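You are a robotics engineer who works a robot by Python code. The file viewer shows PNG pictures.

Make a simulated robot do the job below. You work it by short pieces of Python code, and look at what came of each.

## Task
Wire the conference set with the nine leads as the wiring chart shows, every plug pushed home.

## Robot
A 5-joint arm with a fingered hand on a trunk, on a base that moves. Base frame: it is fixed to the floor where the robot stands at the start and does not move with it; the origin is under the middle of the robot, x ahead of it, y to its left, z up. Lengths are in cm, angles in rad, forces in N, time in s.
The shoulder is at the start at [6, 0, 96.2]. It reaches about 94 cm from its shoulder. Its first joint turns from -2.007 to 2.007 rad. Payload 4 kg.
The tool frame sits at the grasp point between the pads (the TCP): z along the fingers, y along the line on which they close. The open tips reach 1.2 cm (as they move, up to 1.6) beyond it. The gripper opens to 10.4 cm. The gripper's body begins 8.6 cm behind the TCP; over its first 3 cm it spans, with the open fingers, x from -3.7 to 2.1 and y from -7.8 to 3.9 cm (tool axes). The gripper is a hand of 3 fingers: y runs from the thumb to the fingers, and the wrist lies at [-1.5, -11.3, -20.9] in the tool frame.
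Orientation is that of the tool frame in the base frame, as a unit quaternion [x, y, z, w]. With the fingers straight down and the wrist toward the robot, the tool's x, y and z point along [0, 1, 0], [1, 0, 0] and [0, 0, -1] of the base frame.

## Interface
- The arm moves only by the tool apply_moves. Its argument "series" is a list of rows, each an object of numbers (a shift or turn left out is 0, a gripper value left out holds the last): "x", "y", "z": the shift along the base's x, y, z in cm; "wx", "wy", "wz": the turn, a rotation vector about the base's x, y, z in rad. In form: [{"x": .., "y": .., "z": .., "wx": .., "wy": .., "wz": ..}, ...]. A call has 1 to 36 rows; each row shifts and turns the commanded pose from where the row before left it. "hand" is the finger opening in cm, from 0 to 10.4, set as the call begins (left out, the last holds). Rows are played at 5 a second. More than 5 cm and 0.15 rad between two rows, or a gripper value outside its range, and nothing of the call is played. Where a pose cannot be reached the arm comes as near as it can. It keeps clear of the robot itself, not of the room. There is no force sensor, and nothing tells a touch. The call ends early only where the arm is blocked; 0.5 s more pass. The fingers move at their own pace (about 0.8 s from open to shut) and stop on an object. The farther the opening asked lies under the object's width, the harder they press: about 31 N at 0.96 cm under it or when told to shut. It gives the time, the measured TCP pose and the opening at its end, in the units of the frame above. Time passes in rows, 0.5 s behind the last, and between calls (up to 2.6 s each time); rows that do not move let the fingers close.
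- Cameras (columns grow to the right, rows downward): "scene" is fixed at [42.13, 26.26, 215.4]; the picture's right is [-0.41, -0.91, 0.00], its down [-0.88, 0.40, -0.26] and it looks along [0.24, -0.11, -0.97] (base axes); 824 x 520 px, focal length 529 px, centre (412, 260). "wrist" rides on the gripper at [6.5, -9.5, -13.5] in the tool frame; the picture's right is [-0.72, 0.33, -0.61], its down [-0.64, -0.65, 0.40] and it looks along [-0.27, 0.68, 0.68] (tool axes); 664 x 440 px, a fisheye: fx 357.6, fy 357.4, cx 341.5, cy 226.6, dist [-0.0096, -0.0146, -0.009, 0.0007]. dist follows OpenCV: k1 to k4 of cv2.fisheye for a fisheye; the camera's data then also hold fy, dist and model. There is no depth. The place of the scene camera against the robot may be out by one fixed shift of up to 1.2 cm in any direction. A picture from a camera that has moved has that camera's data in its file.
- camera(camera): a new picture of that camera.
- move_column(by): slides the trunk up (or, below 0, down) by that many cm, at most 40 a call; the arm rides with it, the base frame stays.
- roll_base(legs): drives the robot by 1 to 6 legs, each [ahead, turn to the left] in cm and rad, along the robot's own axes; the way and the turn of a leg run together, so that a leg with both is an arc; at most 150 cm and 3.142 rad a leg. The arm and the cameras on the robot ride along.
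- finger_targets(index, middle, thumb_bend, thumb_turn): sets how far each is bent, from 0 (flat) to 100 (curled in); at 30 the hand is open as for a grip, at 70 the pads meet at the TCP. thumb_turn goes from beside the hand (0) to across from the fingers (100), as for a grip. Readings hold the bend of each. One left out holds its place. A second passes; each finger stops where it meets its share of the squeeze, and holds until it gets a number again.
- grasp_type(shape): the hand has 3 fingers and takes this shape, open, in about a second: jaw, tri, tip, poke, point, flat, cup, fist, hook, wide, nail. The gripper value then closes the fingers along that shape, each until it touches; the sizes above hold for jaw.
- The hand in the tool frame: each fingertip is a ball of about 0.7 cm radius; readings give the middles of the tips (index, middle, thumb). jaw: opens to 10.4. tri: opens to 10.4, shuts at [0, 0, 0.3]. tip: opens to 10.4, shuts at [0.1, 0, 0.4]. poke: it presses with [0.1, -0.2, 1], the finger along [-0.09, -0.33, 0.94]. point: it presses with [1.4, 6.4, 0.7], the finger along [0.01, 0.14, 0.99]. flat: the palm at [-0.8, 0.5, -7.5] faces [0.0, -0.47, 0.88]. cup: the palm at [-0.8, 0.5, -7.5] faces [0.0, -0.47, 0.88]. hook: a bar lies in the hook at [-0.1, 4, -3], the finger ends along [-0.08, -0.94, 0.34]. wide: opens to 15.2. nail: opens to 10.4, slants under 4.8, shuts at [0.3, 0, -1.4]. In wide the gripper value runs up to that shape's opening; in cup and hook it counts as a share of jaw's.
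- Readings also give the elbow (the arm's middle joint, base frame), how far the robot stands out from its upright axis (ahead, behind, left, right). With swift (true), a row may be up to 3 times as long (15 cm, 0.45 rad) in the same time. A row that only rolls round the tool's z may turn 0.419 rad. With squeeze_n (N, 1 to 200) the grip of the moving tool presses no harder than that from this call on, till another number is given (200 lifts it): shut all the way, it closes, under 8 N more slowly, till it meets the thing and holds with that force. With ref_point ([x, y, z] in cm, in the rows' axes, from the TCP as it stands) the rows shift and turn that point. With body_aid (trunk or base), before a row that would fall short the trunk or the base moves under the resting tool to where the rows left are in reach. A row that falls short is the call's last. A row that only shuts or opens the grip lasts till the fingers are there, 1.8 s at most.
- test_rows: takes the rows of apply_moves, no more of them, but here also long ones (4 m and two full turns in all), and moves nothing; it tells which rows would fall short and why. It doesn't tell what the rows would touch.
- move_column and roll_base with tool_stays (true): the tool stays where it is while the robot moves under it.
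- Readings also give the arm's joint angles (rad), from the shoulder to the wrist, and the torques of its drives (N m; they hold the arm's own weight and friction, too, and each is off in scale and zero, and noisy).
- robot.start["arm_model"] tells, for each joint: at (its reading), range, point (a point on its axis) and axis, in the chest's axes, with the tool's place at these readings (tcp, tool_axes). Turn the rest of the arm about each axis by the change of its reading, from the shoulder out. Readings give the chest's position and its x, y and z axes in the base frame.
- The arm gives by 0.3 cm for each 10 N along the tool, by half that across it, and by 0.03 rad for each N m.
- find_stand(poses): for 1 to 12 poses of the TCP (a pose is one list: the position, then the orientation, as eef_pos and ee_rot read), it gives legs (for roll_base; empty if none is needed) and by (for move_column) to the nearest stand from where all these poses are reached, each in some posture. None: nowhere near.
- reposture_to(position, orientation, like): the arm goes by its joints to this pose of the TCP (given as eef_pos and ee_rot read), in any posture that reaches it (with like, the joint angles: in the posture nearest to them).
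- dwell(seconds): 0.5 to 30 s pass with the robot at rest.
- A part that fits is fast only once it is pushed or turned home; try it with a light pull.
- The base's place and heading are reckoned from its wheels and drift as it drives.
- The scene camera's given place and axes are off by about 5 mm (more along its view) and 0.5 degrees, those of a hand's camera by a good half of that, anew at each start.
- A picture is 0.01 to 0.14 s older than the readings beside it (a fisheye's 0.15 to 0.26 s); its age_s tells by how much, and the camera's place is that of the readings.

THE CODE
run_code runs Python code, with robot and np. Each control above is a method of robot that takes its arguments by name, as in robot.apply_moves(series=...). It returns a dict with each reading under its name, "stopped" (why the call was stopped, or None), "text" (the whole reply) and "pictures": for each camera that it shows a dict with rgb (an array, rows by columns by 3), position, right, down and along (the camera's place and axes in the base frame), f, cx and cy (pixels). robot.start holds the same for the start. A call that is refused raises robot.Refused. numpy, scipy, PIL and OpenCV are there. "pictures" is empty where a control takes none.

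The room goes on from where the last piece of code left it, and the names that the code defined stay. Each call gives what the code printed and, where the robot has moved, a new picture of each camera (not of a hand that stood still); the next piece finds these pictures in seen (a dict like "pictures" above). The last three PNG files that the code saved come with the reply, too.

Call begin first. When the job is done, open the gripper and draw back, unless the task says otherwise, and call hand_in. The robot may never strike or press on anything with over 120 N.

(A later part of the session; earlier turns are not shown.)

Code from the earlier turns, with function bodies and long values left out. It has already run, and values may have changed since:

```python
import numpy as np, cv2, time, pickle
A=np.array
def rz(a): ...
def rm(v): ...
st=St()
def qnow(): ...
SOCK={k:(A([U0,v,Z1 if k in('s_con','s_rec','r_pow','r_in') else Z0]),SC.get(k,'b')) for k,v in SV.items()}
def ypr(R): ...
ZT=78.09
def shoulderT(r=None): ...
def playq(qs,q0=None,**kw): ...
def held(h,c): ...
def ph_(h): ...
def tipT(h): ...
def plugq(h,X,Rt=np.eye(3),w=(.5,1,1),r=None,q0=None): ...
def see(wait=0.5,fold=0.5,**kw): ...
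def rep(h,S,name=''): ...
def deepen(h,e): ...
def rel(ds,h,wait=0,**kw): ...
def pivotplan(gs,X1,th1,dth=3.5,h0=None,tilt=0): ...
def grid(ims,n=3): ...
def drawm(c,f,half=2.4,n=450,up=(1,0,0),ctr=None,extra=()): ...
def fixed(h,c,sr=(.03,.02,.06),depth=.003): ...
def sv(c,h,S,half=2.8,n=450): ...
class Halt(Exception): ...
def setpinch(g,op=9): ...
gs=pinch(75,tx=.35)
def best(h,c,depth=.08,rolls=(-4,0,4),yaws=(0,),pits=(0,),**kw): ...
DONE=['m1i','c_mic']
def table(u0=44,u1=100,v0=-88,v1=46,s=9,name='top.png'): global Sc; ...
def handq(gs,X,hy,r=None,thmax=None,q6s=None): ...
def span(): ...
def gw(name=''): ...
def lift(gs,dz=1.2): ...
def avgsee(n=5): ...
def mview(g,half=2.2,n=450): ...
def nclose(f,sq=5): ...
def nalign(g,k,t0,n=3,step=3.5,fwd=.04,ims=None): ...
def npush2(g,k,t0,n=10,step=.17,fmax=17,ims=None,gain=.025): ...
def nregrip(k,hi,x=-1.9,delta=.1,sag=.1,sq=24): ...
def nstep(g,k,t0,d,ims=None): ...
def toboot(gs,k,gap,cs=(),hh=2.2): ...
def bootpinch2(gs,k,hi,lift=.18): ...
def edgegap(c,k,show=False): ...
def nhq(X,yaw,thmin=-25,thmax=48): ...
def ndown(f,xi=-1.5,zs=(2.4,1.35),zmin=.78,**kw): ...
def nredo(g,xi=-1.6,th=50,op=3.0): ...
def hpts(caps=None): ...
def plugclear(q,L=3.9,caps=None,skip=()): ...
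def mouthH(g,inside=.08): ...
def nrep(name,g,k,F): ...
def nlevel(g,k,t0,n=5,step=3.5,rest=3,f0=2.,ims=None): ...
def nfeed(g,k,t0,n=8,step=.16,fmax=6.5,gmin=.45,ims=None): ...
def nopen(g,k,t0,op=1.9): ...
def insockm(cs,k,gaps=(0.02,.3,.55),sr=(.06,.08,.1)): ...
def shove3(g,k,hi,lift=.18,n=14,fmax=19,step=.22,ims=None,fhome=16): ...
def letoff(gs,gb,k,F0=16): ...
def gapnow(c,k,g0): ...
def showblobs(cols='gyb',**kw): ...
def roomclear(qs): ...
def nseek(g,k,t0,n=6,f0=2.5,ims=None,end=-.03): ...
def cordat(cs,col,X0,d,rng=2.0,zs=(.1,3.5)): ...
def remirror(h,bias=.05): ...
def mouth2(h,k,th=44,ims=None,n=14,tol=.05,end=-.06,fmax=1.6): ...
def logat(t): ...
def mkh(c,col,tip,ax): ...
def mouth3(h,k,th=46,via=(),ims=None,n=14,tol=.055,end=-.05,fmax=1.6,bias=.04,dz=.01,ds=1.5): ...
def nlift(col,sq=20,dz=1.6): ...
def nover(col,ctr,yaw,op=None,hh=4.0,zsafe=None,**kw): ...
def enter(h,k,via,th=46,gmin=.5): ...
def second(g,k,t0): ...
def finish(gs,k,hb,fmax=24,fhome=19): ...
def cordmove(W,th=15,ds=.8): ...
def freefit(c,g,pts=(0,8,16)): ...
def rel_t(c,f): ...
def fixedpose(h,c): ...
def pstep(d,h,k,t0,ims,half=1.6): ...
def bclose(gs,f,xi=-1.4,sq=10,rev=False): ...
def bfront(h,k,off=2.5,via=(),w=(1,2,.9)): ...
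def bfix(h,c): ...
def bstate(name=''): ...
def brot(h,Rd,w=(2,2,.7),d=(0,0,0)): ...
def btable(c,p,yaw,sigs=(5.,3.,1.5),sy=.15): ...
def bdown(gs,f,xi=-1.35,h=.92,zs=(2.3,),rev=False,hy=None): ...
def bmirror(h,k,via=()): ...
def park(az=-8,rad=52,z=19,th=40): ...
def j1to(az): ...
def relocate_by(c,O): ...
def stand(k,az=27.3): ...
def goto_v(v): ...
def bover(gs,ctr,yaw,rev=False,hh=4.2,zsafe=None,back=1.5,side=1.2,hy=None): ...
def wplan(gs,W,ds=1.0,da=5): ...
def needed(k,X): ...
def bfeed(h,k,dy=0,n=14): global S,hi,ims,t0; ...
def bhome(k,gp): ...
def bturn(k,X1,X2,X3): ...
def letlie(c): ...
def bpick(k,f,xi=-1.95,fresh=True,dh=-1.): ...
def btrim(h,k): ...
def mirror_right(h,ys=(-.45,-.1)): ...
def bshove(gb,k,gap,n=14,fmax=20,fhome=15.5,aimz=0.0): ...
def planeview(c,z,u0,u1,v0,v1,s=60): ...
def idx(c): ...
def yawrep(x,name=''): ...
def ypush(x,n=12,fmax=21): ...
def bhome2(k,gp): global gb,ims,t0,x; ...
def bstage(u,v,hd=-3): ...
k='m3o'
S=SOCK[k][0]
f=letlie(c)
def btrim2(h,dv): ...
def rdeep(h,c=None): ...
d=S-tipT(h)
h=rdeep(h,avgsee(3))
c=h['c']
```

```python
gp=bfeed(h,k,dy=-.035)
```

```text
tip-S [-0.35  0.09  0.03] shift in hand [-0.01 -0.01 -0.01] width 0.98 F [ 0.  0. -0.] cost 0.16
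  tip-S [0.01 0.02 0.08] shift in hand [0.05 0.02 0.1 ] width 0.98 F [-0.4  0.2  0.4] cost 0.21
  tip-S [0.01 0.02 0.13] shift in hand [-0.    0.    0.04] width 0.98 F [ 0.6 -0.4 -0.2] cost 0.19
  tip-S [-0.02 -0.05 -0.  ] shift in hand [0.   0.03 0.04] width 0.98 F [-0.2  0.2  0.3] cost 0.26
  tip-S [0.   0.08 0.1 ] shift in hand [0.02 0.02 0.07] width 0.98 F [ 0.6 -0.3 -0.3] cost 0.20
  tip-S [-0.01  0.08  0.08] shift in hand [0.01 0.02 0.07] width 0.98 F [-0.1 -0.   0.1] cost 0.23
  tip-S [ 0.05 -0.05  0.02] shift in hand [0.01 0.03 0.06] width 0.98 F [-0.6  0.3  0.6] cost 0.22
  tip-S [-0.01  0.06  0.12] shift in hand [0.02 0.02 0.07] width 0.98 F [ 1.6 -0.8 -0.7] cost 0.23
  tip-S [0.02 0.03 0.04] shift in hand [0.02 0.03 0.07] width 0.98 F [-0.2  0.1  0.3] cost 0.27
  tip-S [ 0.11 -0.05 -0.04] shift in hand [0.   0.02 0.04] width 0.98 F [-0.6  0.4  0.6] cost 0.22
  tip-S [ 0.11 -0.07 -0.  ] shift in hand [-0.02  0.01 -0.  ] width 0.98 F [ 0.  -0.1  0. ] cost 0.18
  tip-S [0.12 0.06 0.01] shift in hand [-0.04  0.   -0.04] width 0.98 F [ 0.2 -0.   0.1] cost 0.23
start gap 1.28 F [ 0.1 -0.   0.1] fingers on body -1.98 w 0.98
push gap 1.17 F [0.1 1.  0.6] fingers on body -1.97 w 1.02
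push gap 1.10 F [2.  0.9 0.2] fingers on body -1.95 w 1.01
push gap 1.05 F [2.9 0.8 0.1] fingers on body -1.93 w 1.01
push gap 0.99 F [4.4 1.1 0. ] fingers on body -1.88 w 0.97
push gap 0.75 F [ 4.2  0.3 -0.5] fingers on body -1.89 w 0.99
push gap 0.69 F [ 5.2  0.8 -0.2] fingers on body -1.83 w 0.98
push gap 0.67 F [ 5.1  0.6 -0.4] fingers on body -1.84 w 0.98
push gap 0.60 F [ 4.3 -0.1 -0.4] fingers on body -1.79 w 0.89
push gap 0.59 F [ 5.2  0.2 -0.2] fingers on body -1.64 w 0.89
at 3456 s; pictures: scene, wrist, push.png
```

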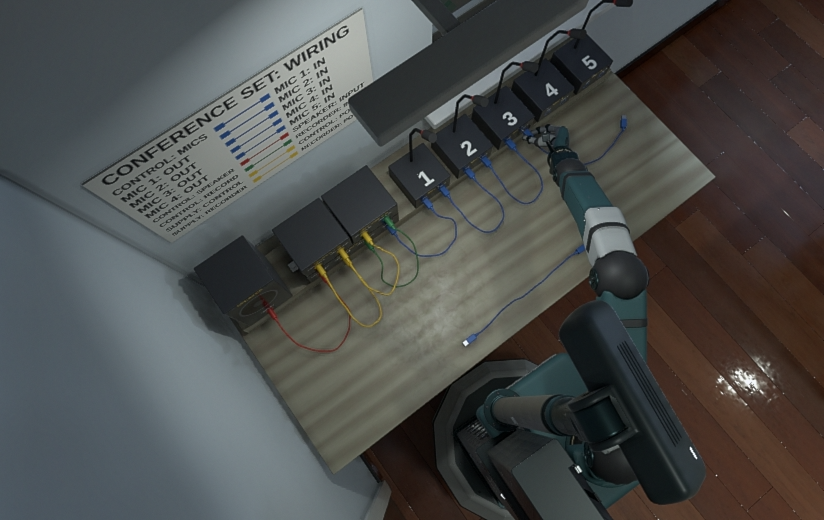

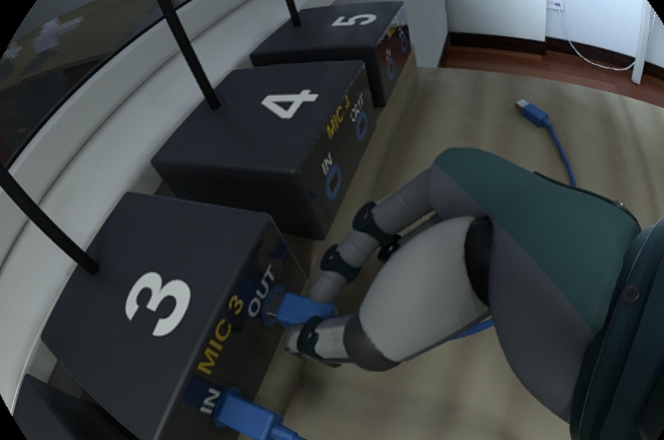

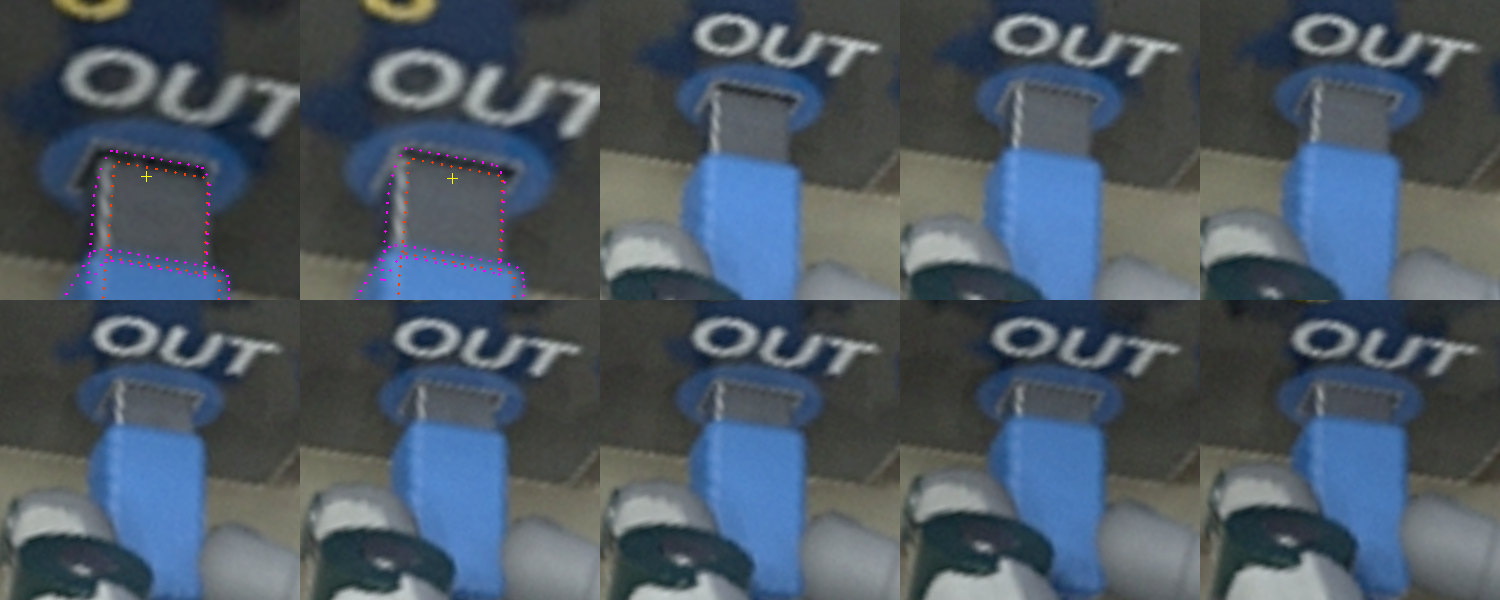

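```python
hv=bhome2(k,gp)
```

```text
free gap 0.52 ypr [-4.8  0.8 -0.4] cost 0.16 I,T [[-3.84, -2.05, 0.62], [-4.15, 1.3, -0.19]] 
  boot span 1.67
pinched gap 0.55 ypr [ 5.3  0.4 -2.7] cost 0.20 I,T [[-3.77, -0.55, 0.32], [-3.36, 0.77, -0.38]] 
side mid [-4.11 -0.13 -0.13] span 1.56 F [0.3 0.2 0.3] gap 0.54 ypr [ 3.4  1.2 -2.4] cost 0.21
side mid [-4.11  0.04 -0.16] span 1.56 F [-0.2  0.2 -0.1] gap 0.53 ypr [ 1.1  1.1 -2.3] cost 0.20
side mid [-4.17  0.21 -0.06] span 1.56 F [-2.   0.3 -0. ] gap 0.56 ypr [-0.7  0.4 -2.4] cost 0.19
push e0.65 mid [-4.08  0.21 -0.17] span 1.56 F [3.9 0.6 0.2] gap 0.55 ypr [-0.9  1.7 -2.5] cost 0.18
push e0.55 mid [-3.92  0.14 -0.09] span 1.69 F [8.2 2.1 0.2] gap 0.48 ypr [ 1.1  1.9 -2.4] cost 0.21
push e0.43 mid [-3.81  0.19  0.01] span 1.54 F [12.2  2.8 -0.1] gap 0.38 ypr [ 0.3  1.6 -2.3] cost 0.20
push e0.21 mid [-3.58  0.22  0.  ] span 1.54 F [ 8.8  1.7 -0.6] gap 0.09 ypr [ 0.3  3.  -3. ] cost 0.19
push e0.04 mid [-3.41  0.2   0.03] span 1.54 F [11.7  3.8 -0.6] gap -0.06 ypr [ 1.1  2.7 -3.2] cost 0.18
push e0.05 mid [-3.44  0.15 -0.04] span 1.51 F [14.9  5.2 -0.3] gap -0.15 ypr [ 2.   4.3 -2.9] cost 0.21
push e0.03 mid [-3.41  0.19  0.03] span 1.52 F [20.4  7.9  0.1] gap -0.11 ypr [ 0.8  2.4 -2.9] cost 0.22
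m3o edge (0.06838532248546797, np.float64(16.04893621686569))
home? m3o gap -0.05 ypr [-0.3  0.2 -0.6] cost 0.12 I,T [[-5.96, -0.26, 5.42], [-6.72, 3.77, 4.74]]
at 3486 s; pictures: scene, wrist, push.png, home.png
```

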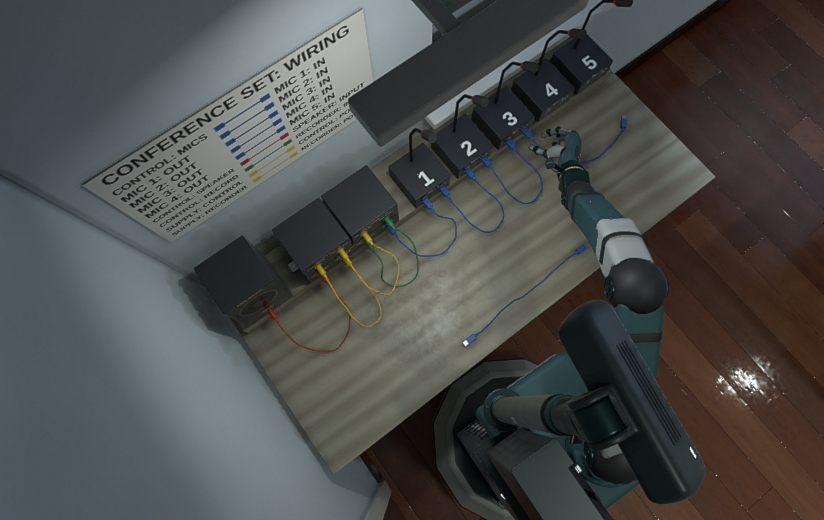

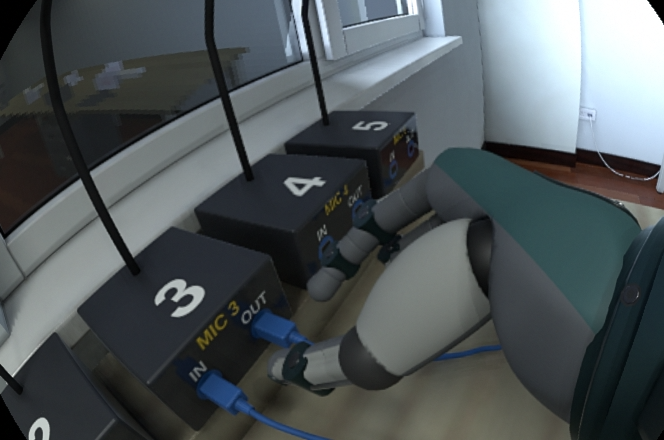

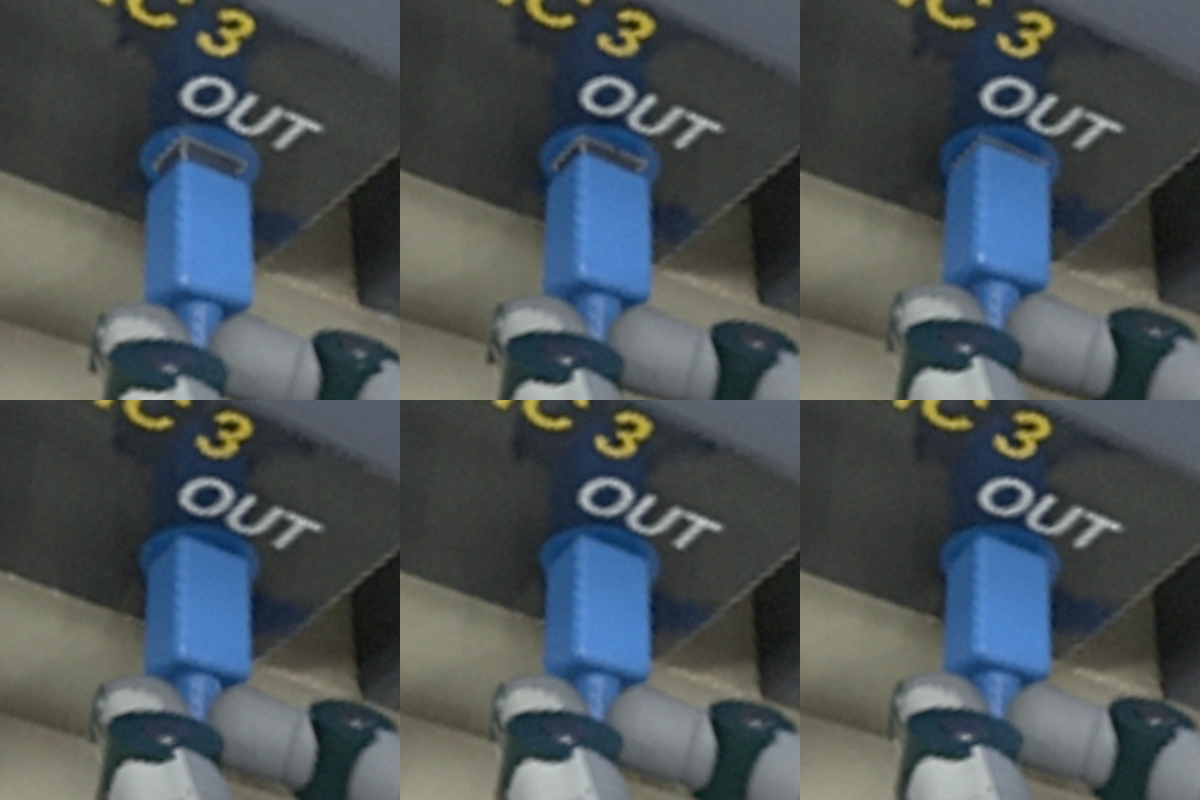

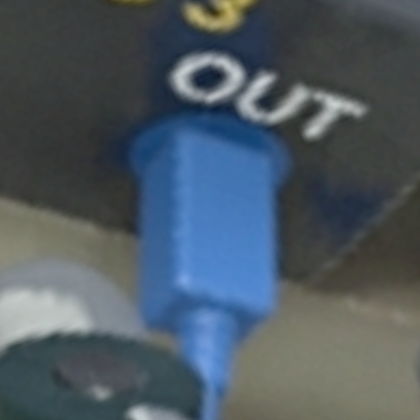

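```python
DONE.append(k); park(az=-8); table(46,92,-88,0,s=13); k='m4i'; S=SOCK[k][0]; s=shoulderT()
for j1 in (-60,-64,-68,-72):
    dv=j1-s[1]; out=[]
    for hy in (-50,-58,-66):
        q1,e,th,y2=handq(gs,A([74,-76-dv,ZT+.95]),hy); out.append('hy %d: e %.2f lean %.0f ->%.0f q5 %.2f q3 %.2f'%(hy,e,th,y2,q1[5],q1[3]))
    print(j1,out)
```

```text
rows 13 zmin 89.6 umax 79.9 vmax -10.9 14.9
-60 ['hy -50: e 3.12 lean -36 ->-38 q5 1.99 q3 0.33', 'hy -58: e 1.86 lean -35 ->-46 q5 1.99 q3 0.35', 'hy -66: e 0.00 lean -23 ->-66 q5 1.68 q3 0.78']
-64 ['hy -50: e 2.30 lean -38 ->-38 q5 1.99 q3 0.39', 'hy -58: e 0.00 lean -28 ->-58 q5 1.75 q3 0.74', 'hy -66: e 0.00 lean -20 ->-66 q5 1.56 q3 0.96']
-68 ['hy -50: e 0.00 lean -33 ->-50 q5 1.87 q3 0.61', 'hy -58: e 0.00 lean -24 ->-58 q5 1.61 q3 0.93', 'hy -66: e 0.00 lean -17 ->-66 q5 1.48 q3 1.07']
-72 ['hy -50: e 0.00 lean -28 ->-50 q5 1.70 q3 0.85', 'hy -58: e 0.00 lean -20 ->-58 q5 1.52 q3 1.04', 'hy -66: e 0.00 lean -14 ->-66 q5 1.42 q3 1.14']
at 3490 s; pictures: scene, wrist, top.png
```

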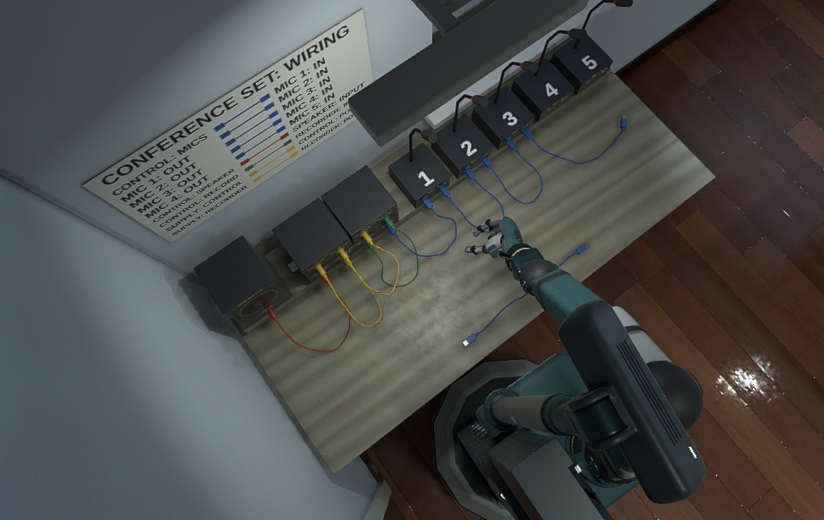

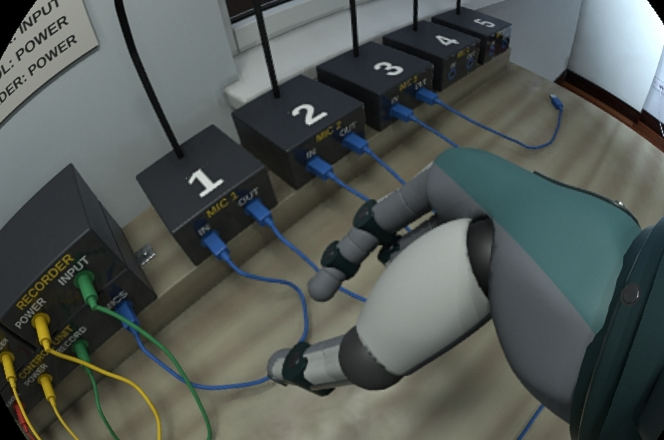

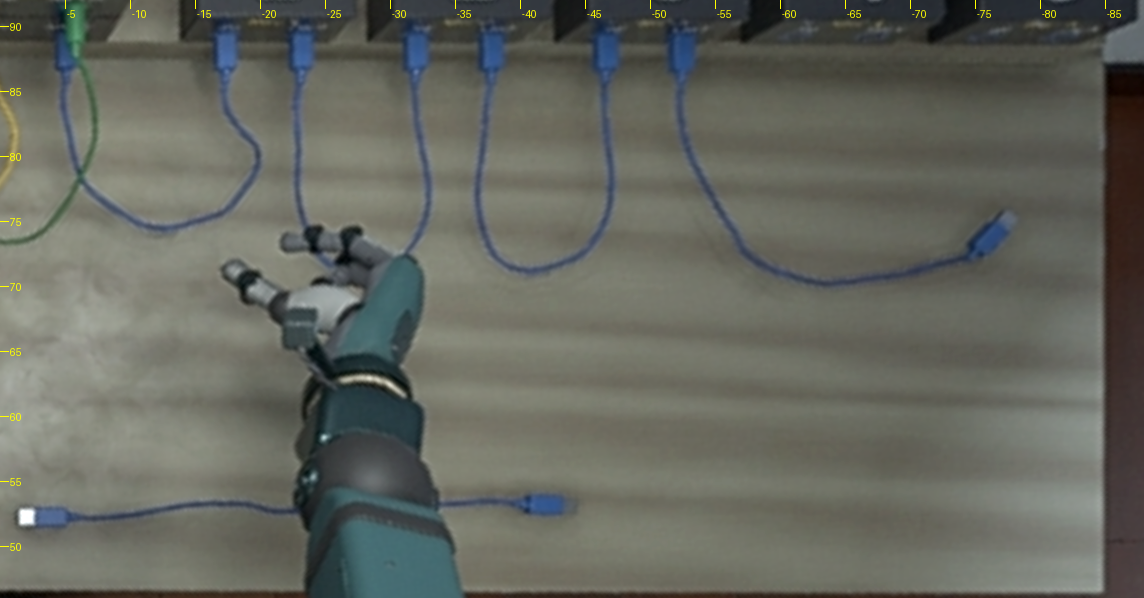

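```python
park(az=22); c=goto_v(-45); c=goto_v(-74); setpinch(gs,9); f=bover(gs,[73.8,-76.0],-45,zsafe=ZT+8,hy=-56); drawm(f['c'],f).save('fit.png'); print('room',roomclear([qnow()]))
```

```text
rows 10 zmin 94.4 umax 71.4 vmax 13.7 18.7
relocate 4 rings: shift [-0.316  0.115] turn deg 0.39 dz -0.02 rms 0.07
relocate 6 rings: shift [ 0.008 -0.114] turn deg 0.10 dz -0.04 rms 0.20
base [ 17.3 -39.6] -90.2 J1 [ 17.5 -45.7 106.2]
relocate 4 rings: shift [-0.006  0.352] turn deg -0.00 dz -0.00 rms 0.05
relocate 5 rings: shift [-0.031  0.035] turn deg -0.05 dz 0.03 rms 0.11
base [ 17.6 -67.7] -89.3 J1 [ 18.  -73.9 106.1]
over: q [-1.494  1.041  1.094  1.546  2.447] lean -20.2 mismatch 0.0
 front [ 74.722 -77.417  78.694] ypr [-44.6   0.3   0. ] n 2456 cost 0.37 sd [0.005 0.004 0.002] [0.2 0.2 0.1]
room 3.7
at 3508 s; pictures: scene, wrist, fit.png
```

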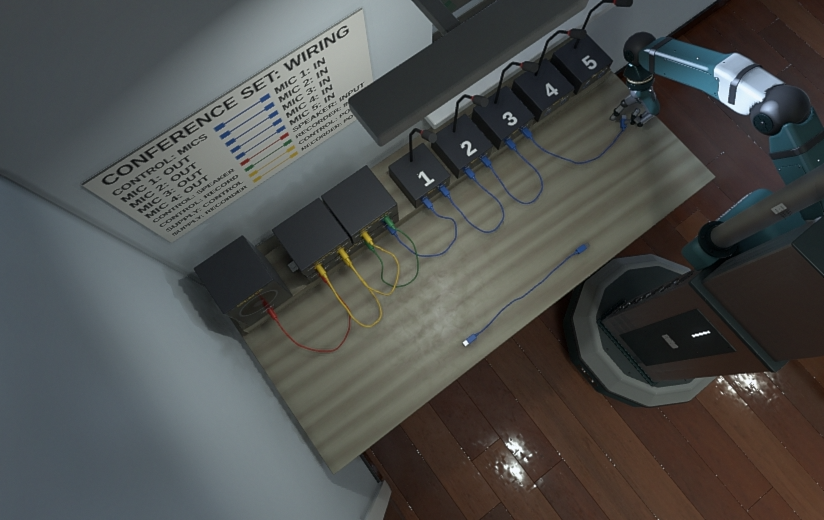

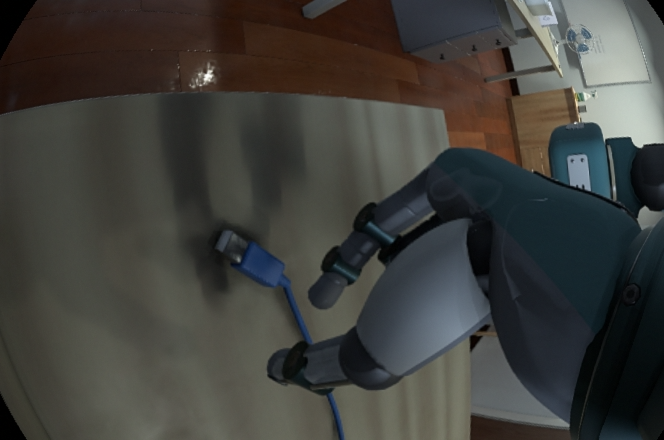

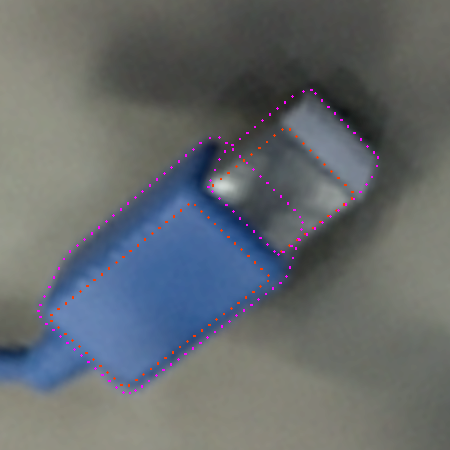

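```python
q1=handq(gs,A([73.7,-76.4,ZT+.93]),-55)[0]; print('room at grab',roomclear([q1]))
if roomclear([q1])<1.2: raise Halt('room')
f=bdown(gs,f,xi=-1.4,h=.93,hy=-55); h=bclose(gs,f,xi=-1.4); lift(gs,.6)
playq(wplan(gs,[(72,-75,3,-58,-15),(70,-72.5,3.5,-42,-5),(70,-68,3.5,-22,0)])); c=see(); gw('half')
if span()<1.9: raise Halt('lost')
playq(wplan(gs,[(72,-62,3.5,-8,3),(77,-59,3,-8,5),(80.3,-58.3,2.4,-8,6)])); c=see(); gw('staged'); h=best(h,c,pits=(0,10,-10),depth=.05); ph_(h); drawm(c,h).save('fit.png'); table(46,92,-88,-14,s=14)
```

```text
room at grab 1.9
down: yaw -44.4 mismatch -10.6 lean -21.6 I,T [[-1.5, -1.51, 0.5], [-0.78, 2.08, 0.78]] F [-0.2  0.1  0.3] cost 0.55
closed width 1.01 bend [74.0, 100.0, 60.0, 100.0] [ 0.57 -0.23 -0.33] [ 0.11 -2.45  0.37] span 2.37
  held: tip [ 2.848 -1.935 -0.545] axis [ 0.873 -0.301 -0.385] theta -30.9 side 18.2 ypr [-44.7   5.8  -2.1] cost 1.04 I,M,T [[-1.28, -1.11, 0.5], [-0.3, -2.07, 6.09], [-1.28, 1.27, 0.55]]
lifted width 1.01 bend [74.0, 100.0, 60.0, 100.0] [ 0.6  -0.15 -0.33] [ 0.11 -2.45  0.37] span 2.45
[[73.7, -76.5, 1.5, -54.8, -22.0], 'z 3.00 tilt -4', 'z 3.50 tilt -20', 'z 3.50 tilt -24'] rows 12 zmin 78.4 umax 85.5 vmax -64.4 room 3.6 ((21.55, 'm3o'), 'panel 16.55')
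half width 1.01 bend [74.0, 100.0, 60.0, 100.0] [ 0.6  -0.15 -0.33] [ 0.11 -2.45  0.37] span 2.45
[[70.1, -68.1, 3.6, -22.0, 0.0], 'z 3.50 tilt -25', 'z 3.00 tilt -26', 'z 2.40 tilt -26'] rows 17 zmin 77.6 umax 86.9 vmax -54.5 room 6.3 ((8.37, 'm3o'), 'panel 6.54')
staged width 1.01 bend [74.0, 100.0, 60.0, 100.0] [ 0.6  -0.15 -0.33] [ 0.11 -2.45  0.37] span 2.45
  held: tip [ 2.802 -2.134 -0.479] axis [ 0.873 -0.368 -0.32 ] theta -30.8 side 21.4 ypr [-7.3 34.3 26.6] cost 0.29 I,M,T [[-1.39, -1.13, 0.49], [-0.74, -1.44, 6.21], [-1.2, 1.31, 0.29]]
at 3524 s; pictures: scene, wrist, fit.png, top.png
```

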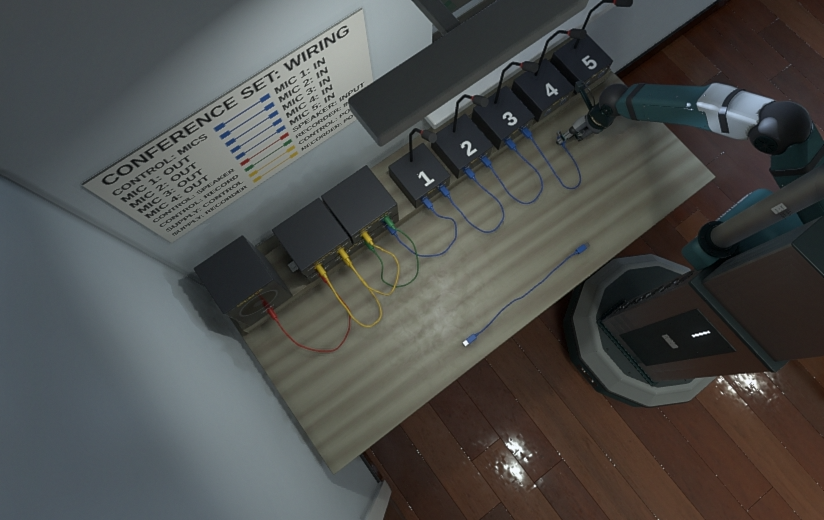

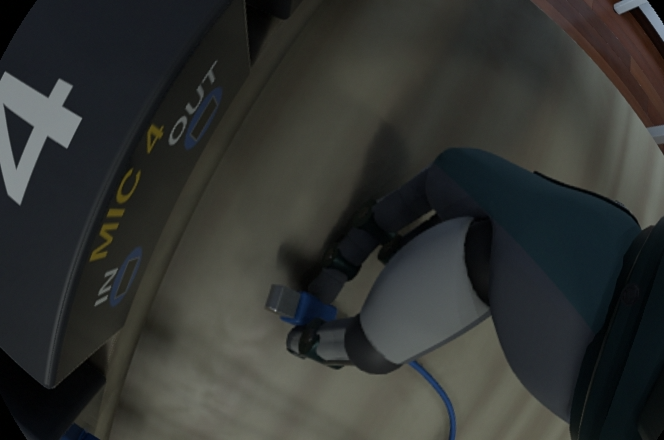

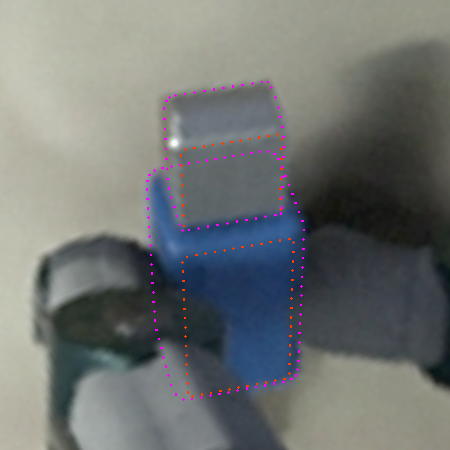

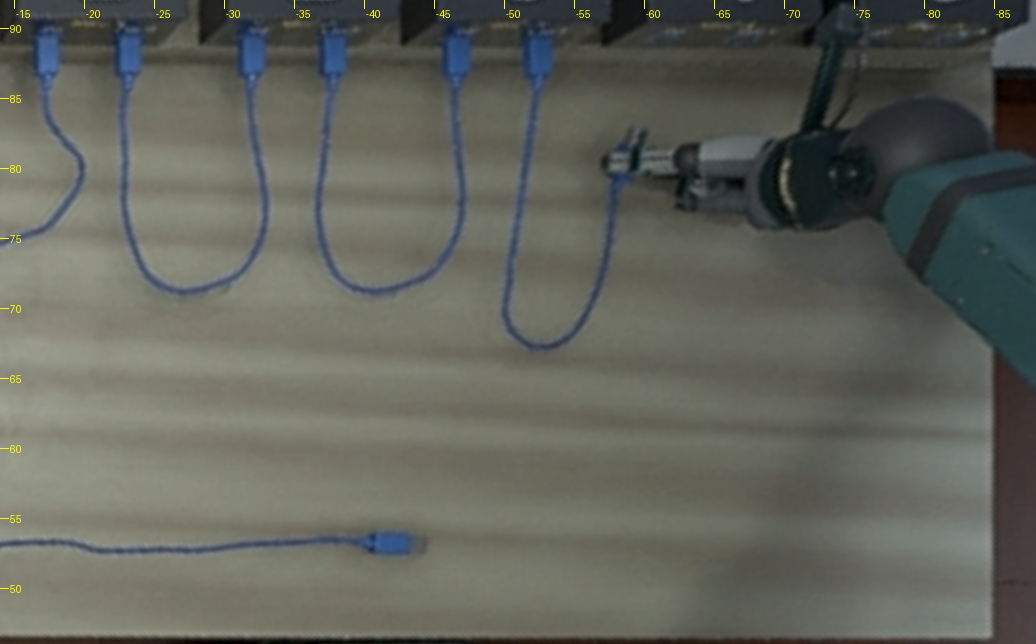

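```python
f=bstage(80.5,-58.4,hd=-7)
```

```text
[[80.4, -58.2, 2.5, -7.8, 6.5], 'z 1.74 tilt -25'] rows 3 zmin 77.0 umax 87.9 vmax -54.6 room 5.3 ((8.61, 'm3o'), 'panel 6.06')
low width 1.01 bend [74.0, 100.0, 60.0, 100.0] [ 0.61 -0.12 -0.31] [ 0.17 -2.57  0.45] span 2.60
 front [ 82.015 -57.001  78.694] ypr [21.3 -0.2 -0.2] n 2332 cost 0.30 sd [0.002 0.002 0.002] [0.2 0.2 0.1]
at 3529 s; pictures: scene, wrist, fit.png
```

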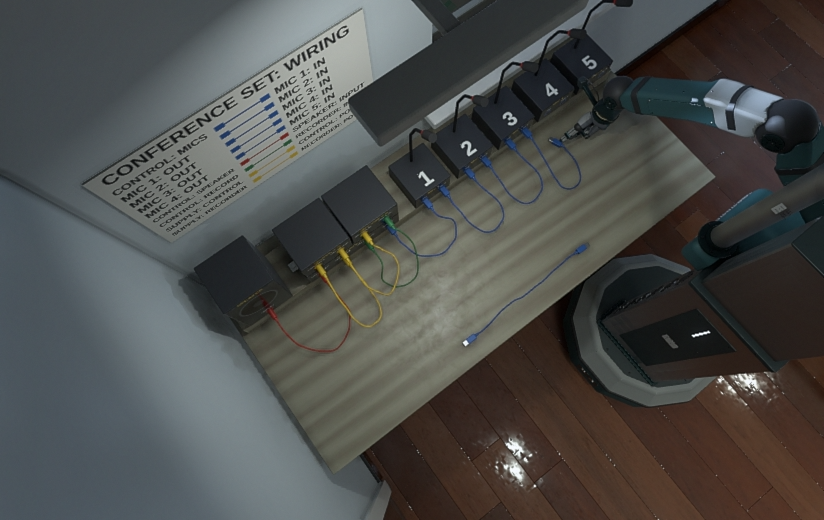

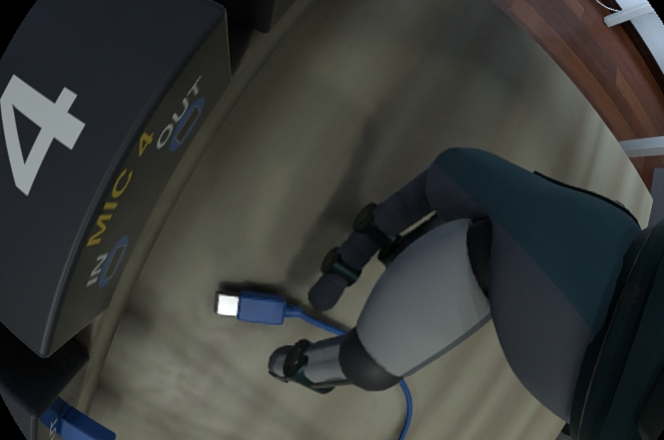

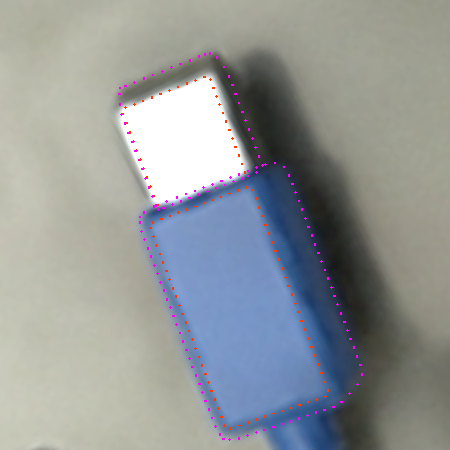

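```python
park(az=-5); c=stand(k,az=30); setpinch(gs,9); f=bover(gs,f['ctr'],f['yaw'],hh=3.6,zsafe=None); f=bdown(gs,f,xi=-1.5,h=.93); h=bclose(gs,f,xi=-1.5); lift(gs,.15)
playq(pivotplan(gs,A([80.2,-59.3,ZT+1.0]),52)); c=see(); gw('turned'); f=letlie(c)
```

```text
rows 11 zmin 82.3 umax 85.5 vmax -55.1 5.4
relocate 5 rings: shift [-0.39  -0.445] turn deg -0.01 dz -0.00 rms 0.11
relocate 5 rings: shift [ 0.024 -0.019] turn deg 0.01 dz -0.03 rms 0.13
base [ 17.3 -13.3] -89.7 J1 [ 17.3 -19.3 106.2]
over: q [-0.956  1.139  0.953  0.536  0.701] lean 17.5 mismatch 0.0
 front [ 82.02  -57.012  78.694] ypr [19.9  0.1 -0. ] n 2433 cost 0.30 sd [0.005 0.004 0.002] [0.2 0.2 0.2]
down: yaw 20.2 mismatch 0.5 lean 17.7 I,T [[-1.46, -1.6, 0.55], [-1.41, 2.11, 0.68]] F [-0.2 -0.2  0.1] cost 0.53
closed width 1.12 bend [75.0, 100.0, 59.0, 100.0] [ 0.45 -0.27 -0.47] [ 0.14 -2.8   0.46] span 2.71
  held: tip [ 2.845 -1.342  1.327] axis [ 0.936 -0.023  0.351] theta 16.2 side 16.8 ypr [23.9 -0.8 -8.5] cost 0.39 I,M,T [[-1.59, -1.25, 0.41], [-4.76, -2.42, 4.86], [-1.5, 1.46, 0.44]]
lifted width 1.11 bend [75.0, 100.0, 59.0, 100.0] [ 0.45 -0.27 -0.47] [ 0.14 -2.8   0.46] span 2.71
turned width 0.84 bend [75.0, 100.0, 59.0, 98.0] [ 0.48 -0.43 -0.28] [ 0.63 -2.71  0.36] span 2.37
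 front [ 81.466 -58.462  78.694] ypr [ 0.7 -0.   0. ] n 2091 cost 0.19 sd [0.01  0.006 0.002] [0.2 0.2 0.3]
at 3558 s; pictures: scene, wrist, fit.png, top.png
```

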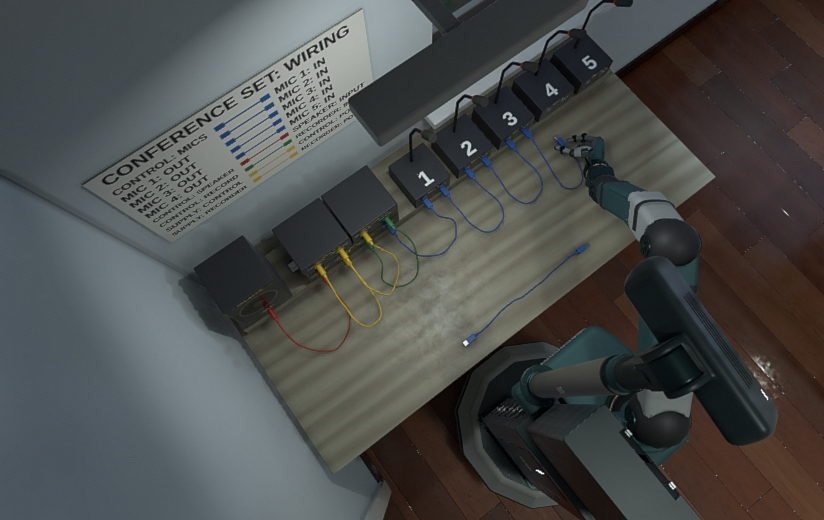

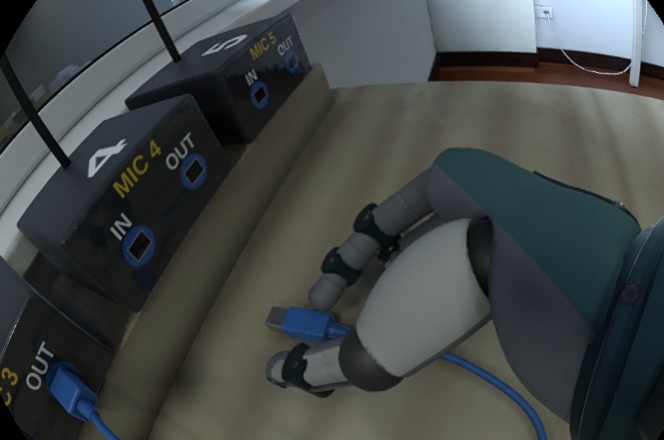

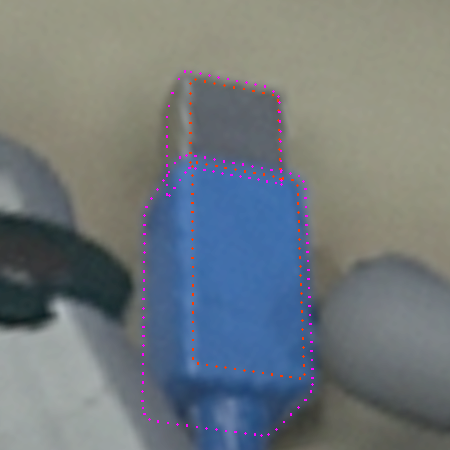

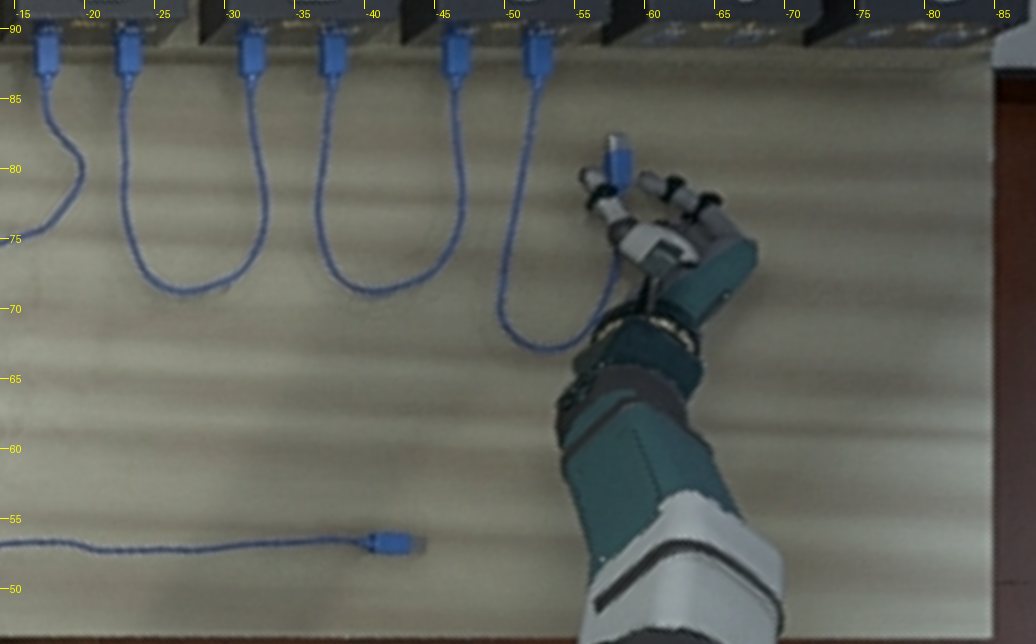

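```python
h=bpick(k,f,fresh=False)
```

```text
hand heading -3.3, plug 0.7
down: yaw 1.6 mismatch -5.0 lean 42.8 I,T [[-2.18, -1.58, 0.43], [-1.97, 2.31, 0.44]] F [-1.1  0.7  1.1] cost 0.24
closed width 1.1 bend [75.0, 100.0, 59.0, 99.0] [ 0.4  -0.44 -0.38] [ 0.33 -2.86  0.42] span 2.55
  held: tip [ 2.337 -1.023  2.44 ] axis [0.697 0.134 0.704] theta 43.9 side 22.1 ypr [-3.4 -1.7 -2.8] cost 0.28 I,M,T [[-1.95, -1.14, 0.35], [-6.78, -2.15, 3.1], [-1.76, 1.4, 0.33]]
up width 0.98 bend [74.0, 100.0, 60.0, 99.0] [ 0.33 -0.16 -0.21] [ 0.31 -2.61  0.42] span 2.53
  held: tip [ 2.396 -1.092  2.419] axis [0.703 0.066 0.708] theta 42.5 side 26.4 ypr [ 0.6 -0.9 -0.5] cost 0.27 I,M,T [[-1.95, -1.2, 0.16], [-6.87, -1.53, 3.23], [-1.68, 1.31, 0.18]]
at the socket [1.7 0.2 1. ] ((5.9, 'm3o'), 'panel 3.45')
at 3569 s; pictures: scene, wrist, fit.png
```

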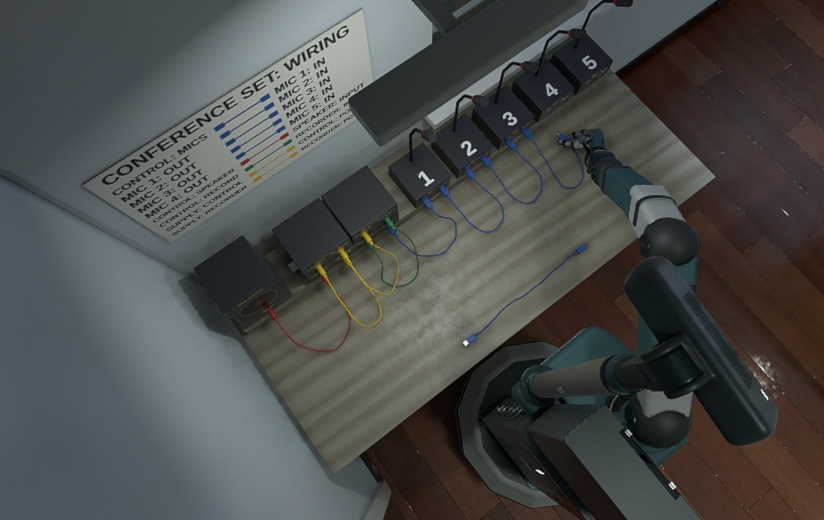

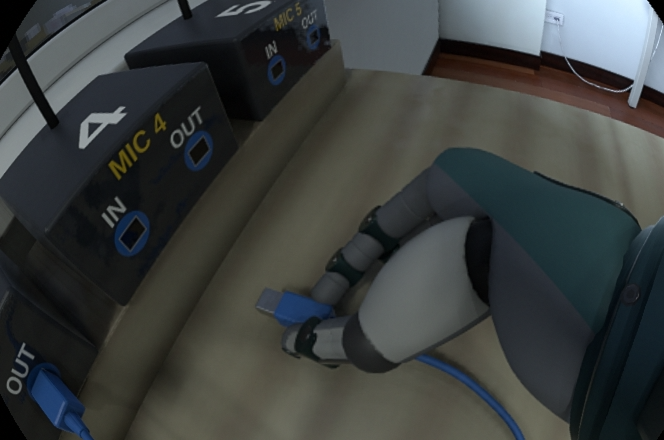

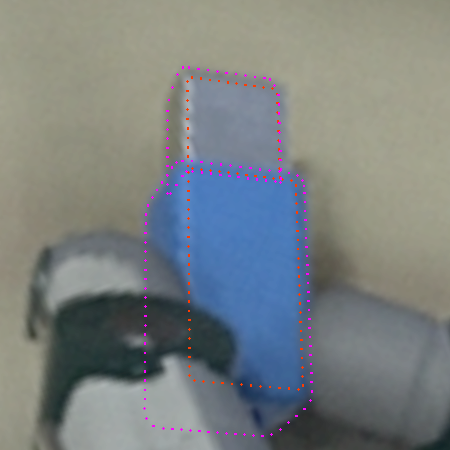

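```python
h=bmirror(h,k,via=[(83,S[1]-.5,84)]); print(mirror_right(h)[:2])
```

```text
[1.1 0.1 0.6] rows 6 zmin 78.9 umax 82.9 vmax -48.0 8.7 ((6.45, 'm3o'), 'panel 5.48')
 width 0.97 bend [74.0, 100.0, 60.0, 99.0] [ 0.33 -0.16 -0.21] [ 0.31 -2.61  0.42] span 2.53
 tip-socket [-2.54 -0.18 -0.07] ypr [-3.  -2.9 -3.9] tipH [ 2.32 -0.93  2.39] cost 0.30 tq [  0.75 -15.13  -4.97  -1.29] rings 4
   mirror e 0.12 contrast 11 text -1 at z 88.15 [10  9  8  7  8  9 13 16 17 15 12 10  6  4  3  4  4  4  4  4  4]
 tip-socket [-0.87 -0.   -0.12] ypr [-3.8 -0.4 -2.3] tipH [ 2.32 -0.88  2.52] cost 0.32 tq [  0.77 -15.41  -5.07  -1.24] rings 3
   mirror e -0.03 contrast 10 text -0 at z 88.23 [ 9  8  7  7  8 11 15 15 13 11  8  5  4  3  4  4  4  3  3  3  3]
 tip-socket [-0.86 -0.   -0.05] ypr [-3.9 -0.8 -2.2] tipH [ 2.32 -0.89  2.49] cost 0.30 tq [  0.76 -15.46  -5.    -1.25] rings 3
(0.008218863107876161, np.float64(10.604751250148002))
at 3573 s; pictures: scene, wrist, fit.png
```

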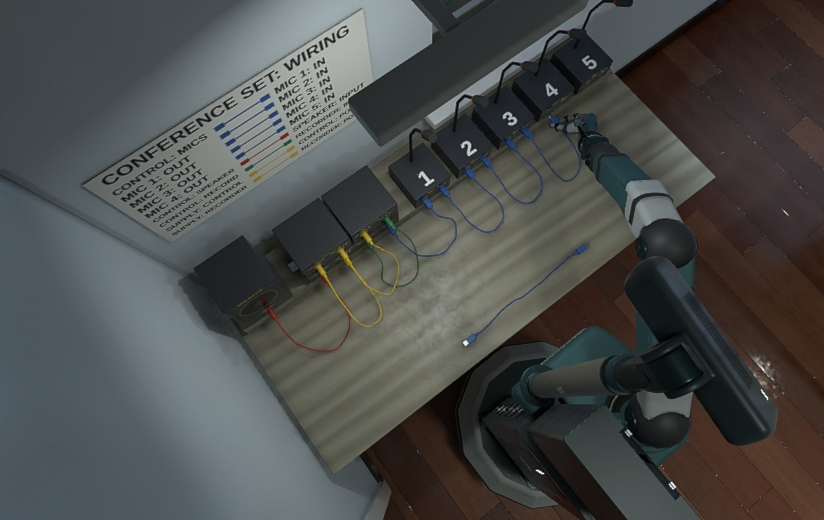

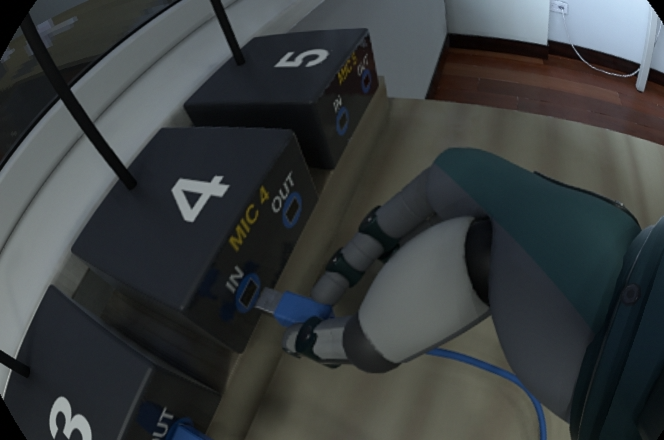

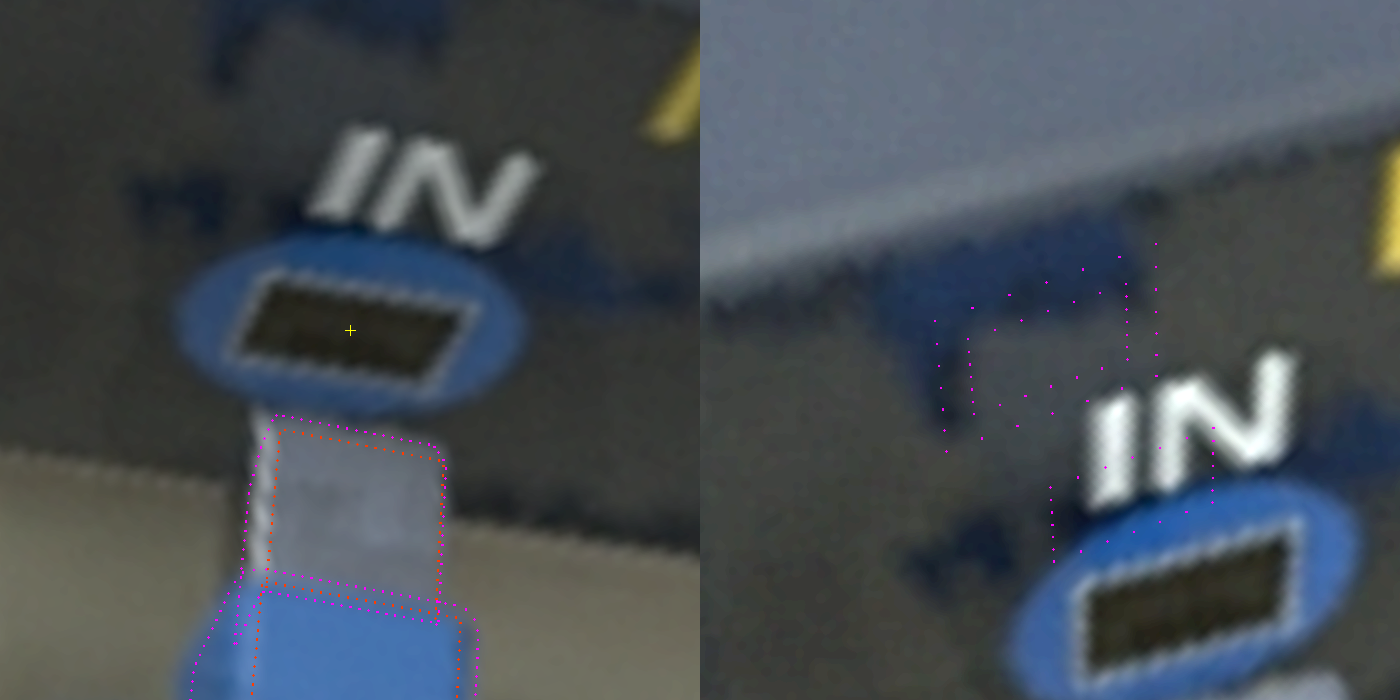

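```python
def refits(h,yaws=(-3,0,3),rolls=(0,4),pits=(0,)):
    c=h['c']; out=[]
    for y in yaws:
        for r_ in rolls:
            for p_ in pits:
                g=dict(h); g['R']=rz(np.radians(y))@rm([0,-np.radians(p_),0])@rm([np.radians(r_),0,0]); g['p']=h['p']+(h['R']-g['R'])@A([-.6,0,.6]); g=held(g,c)
                g=fixed(g,c,sr=(.03,.03,.06)); g['tx']=gs['tx']; out.append(g); print((y,r_,p_),'tip',np.round(tipT(g)-S,2),np.round(ypr(g['R']),1),'cost %.3f'%g['med'])
    return sorted(out,key=lambda g:g['med'])
L=refits(h); grid([drawm(h['c'],g) for g in L[:3]]+[drawm(h['c'],h)],4).save('a.png')
```

```text
(-3, 0, 0) tip [-0.86  0.   -0.04] [-4.1 -0.8 -1.4] cost 0.303
(-3, 4, 0) tip [-0.86  0.   -0.03] [-4.3 -0.9  0.2] cost 0.309
(0, 0, 0) tip [-0.86  0.02 -0.03] [-3.8 -0.7 -0.1] cost 0.320
(0, 4, 0) tip [-0.86  0.08 -0.03] [-2.7 -0.6  1.7] cost 0.331
(3, 0, 0) tip [-0.86  0.13 -0.03] [-1.3 -0.5  0.5] cost 0.328
(3, 4, 0) tip [-0.86  0.12 -0.02] [-1.6 -0.7  1.2] cost 0.327
at 3573 s; pictures: a.png
```

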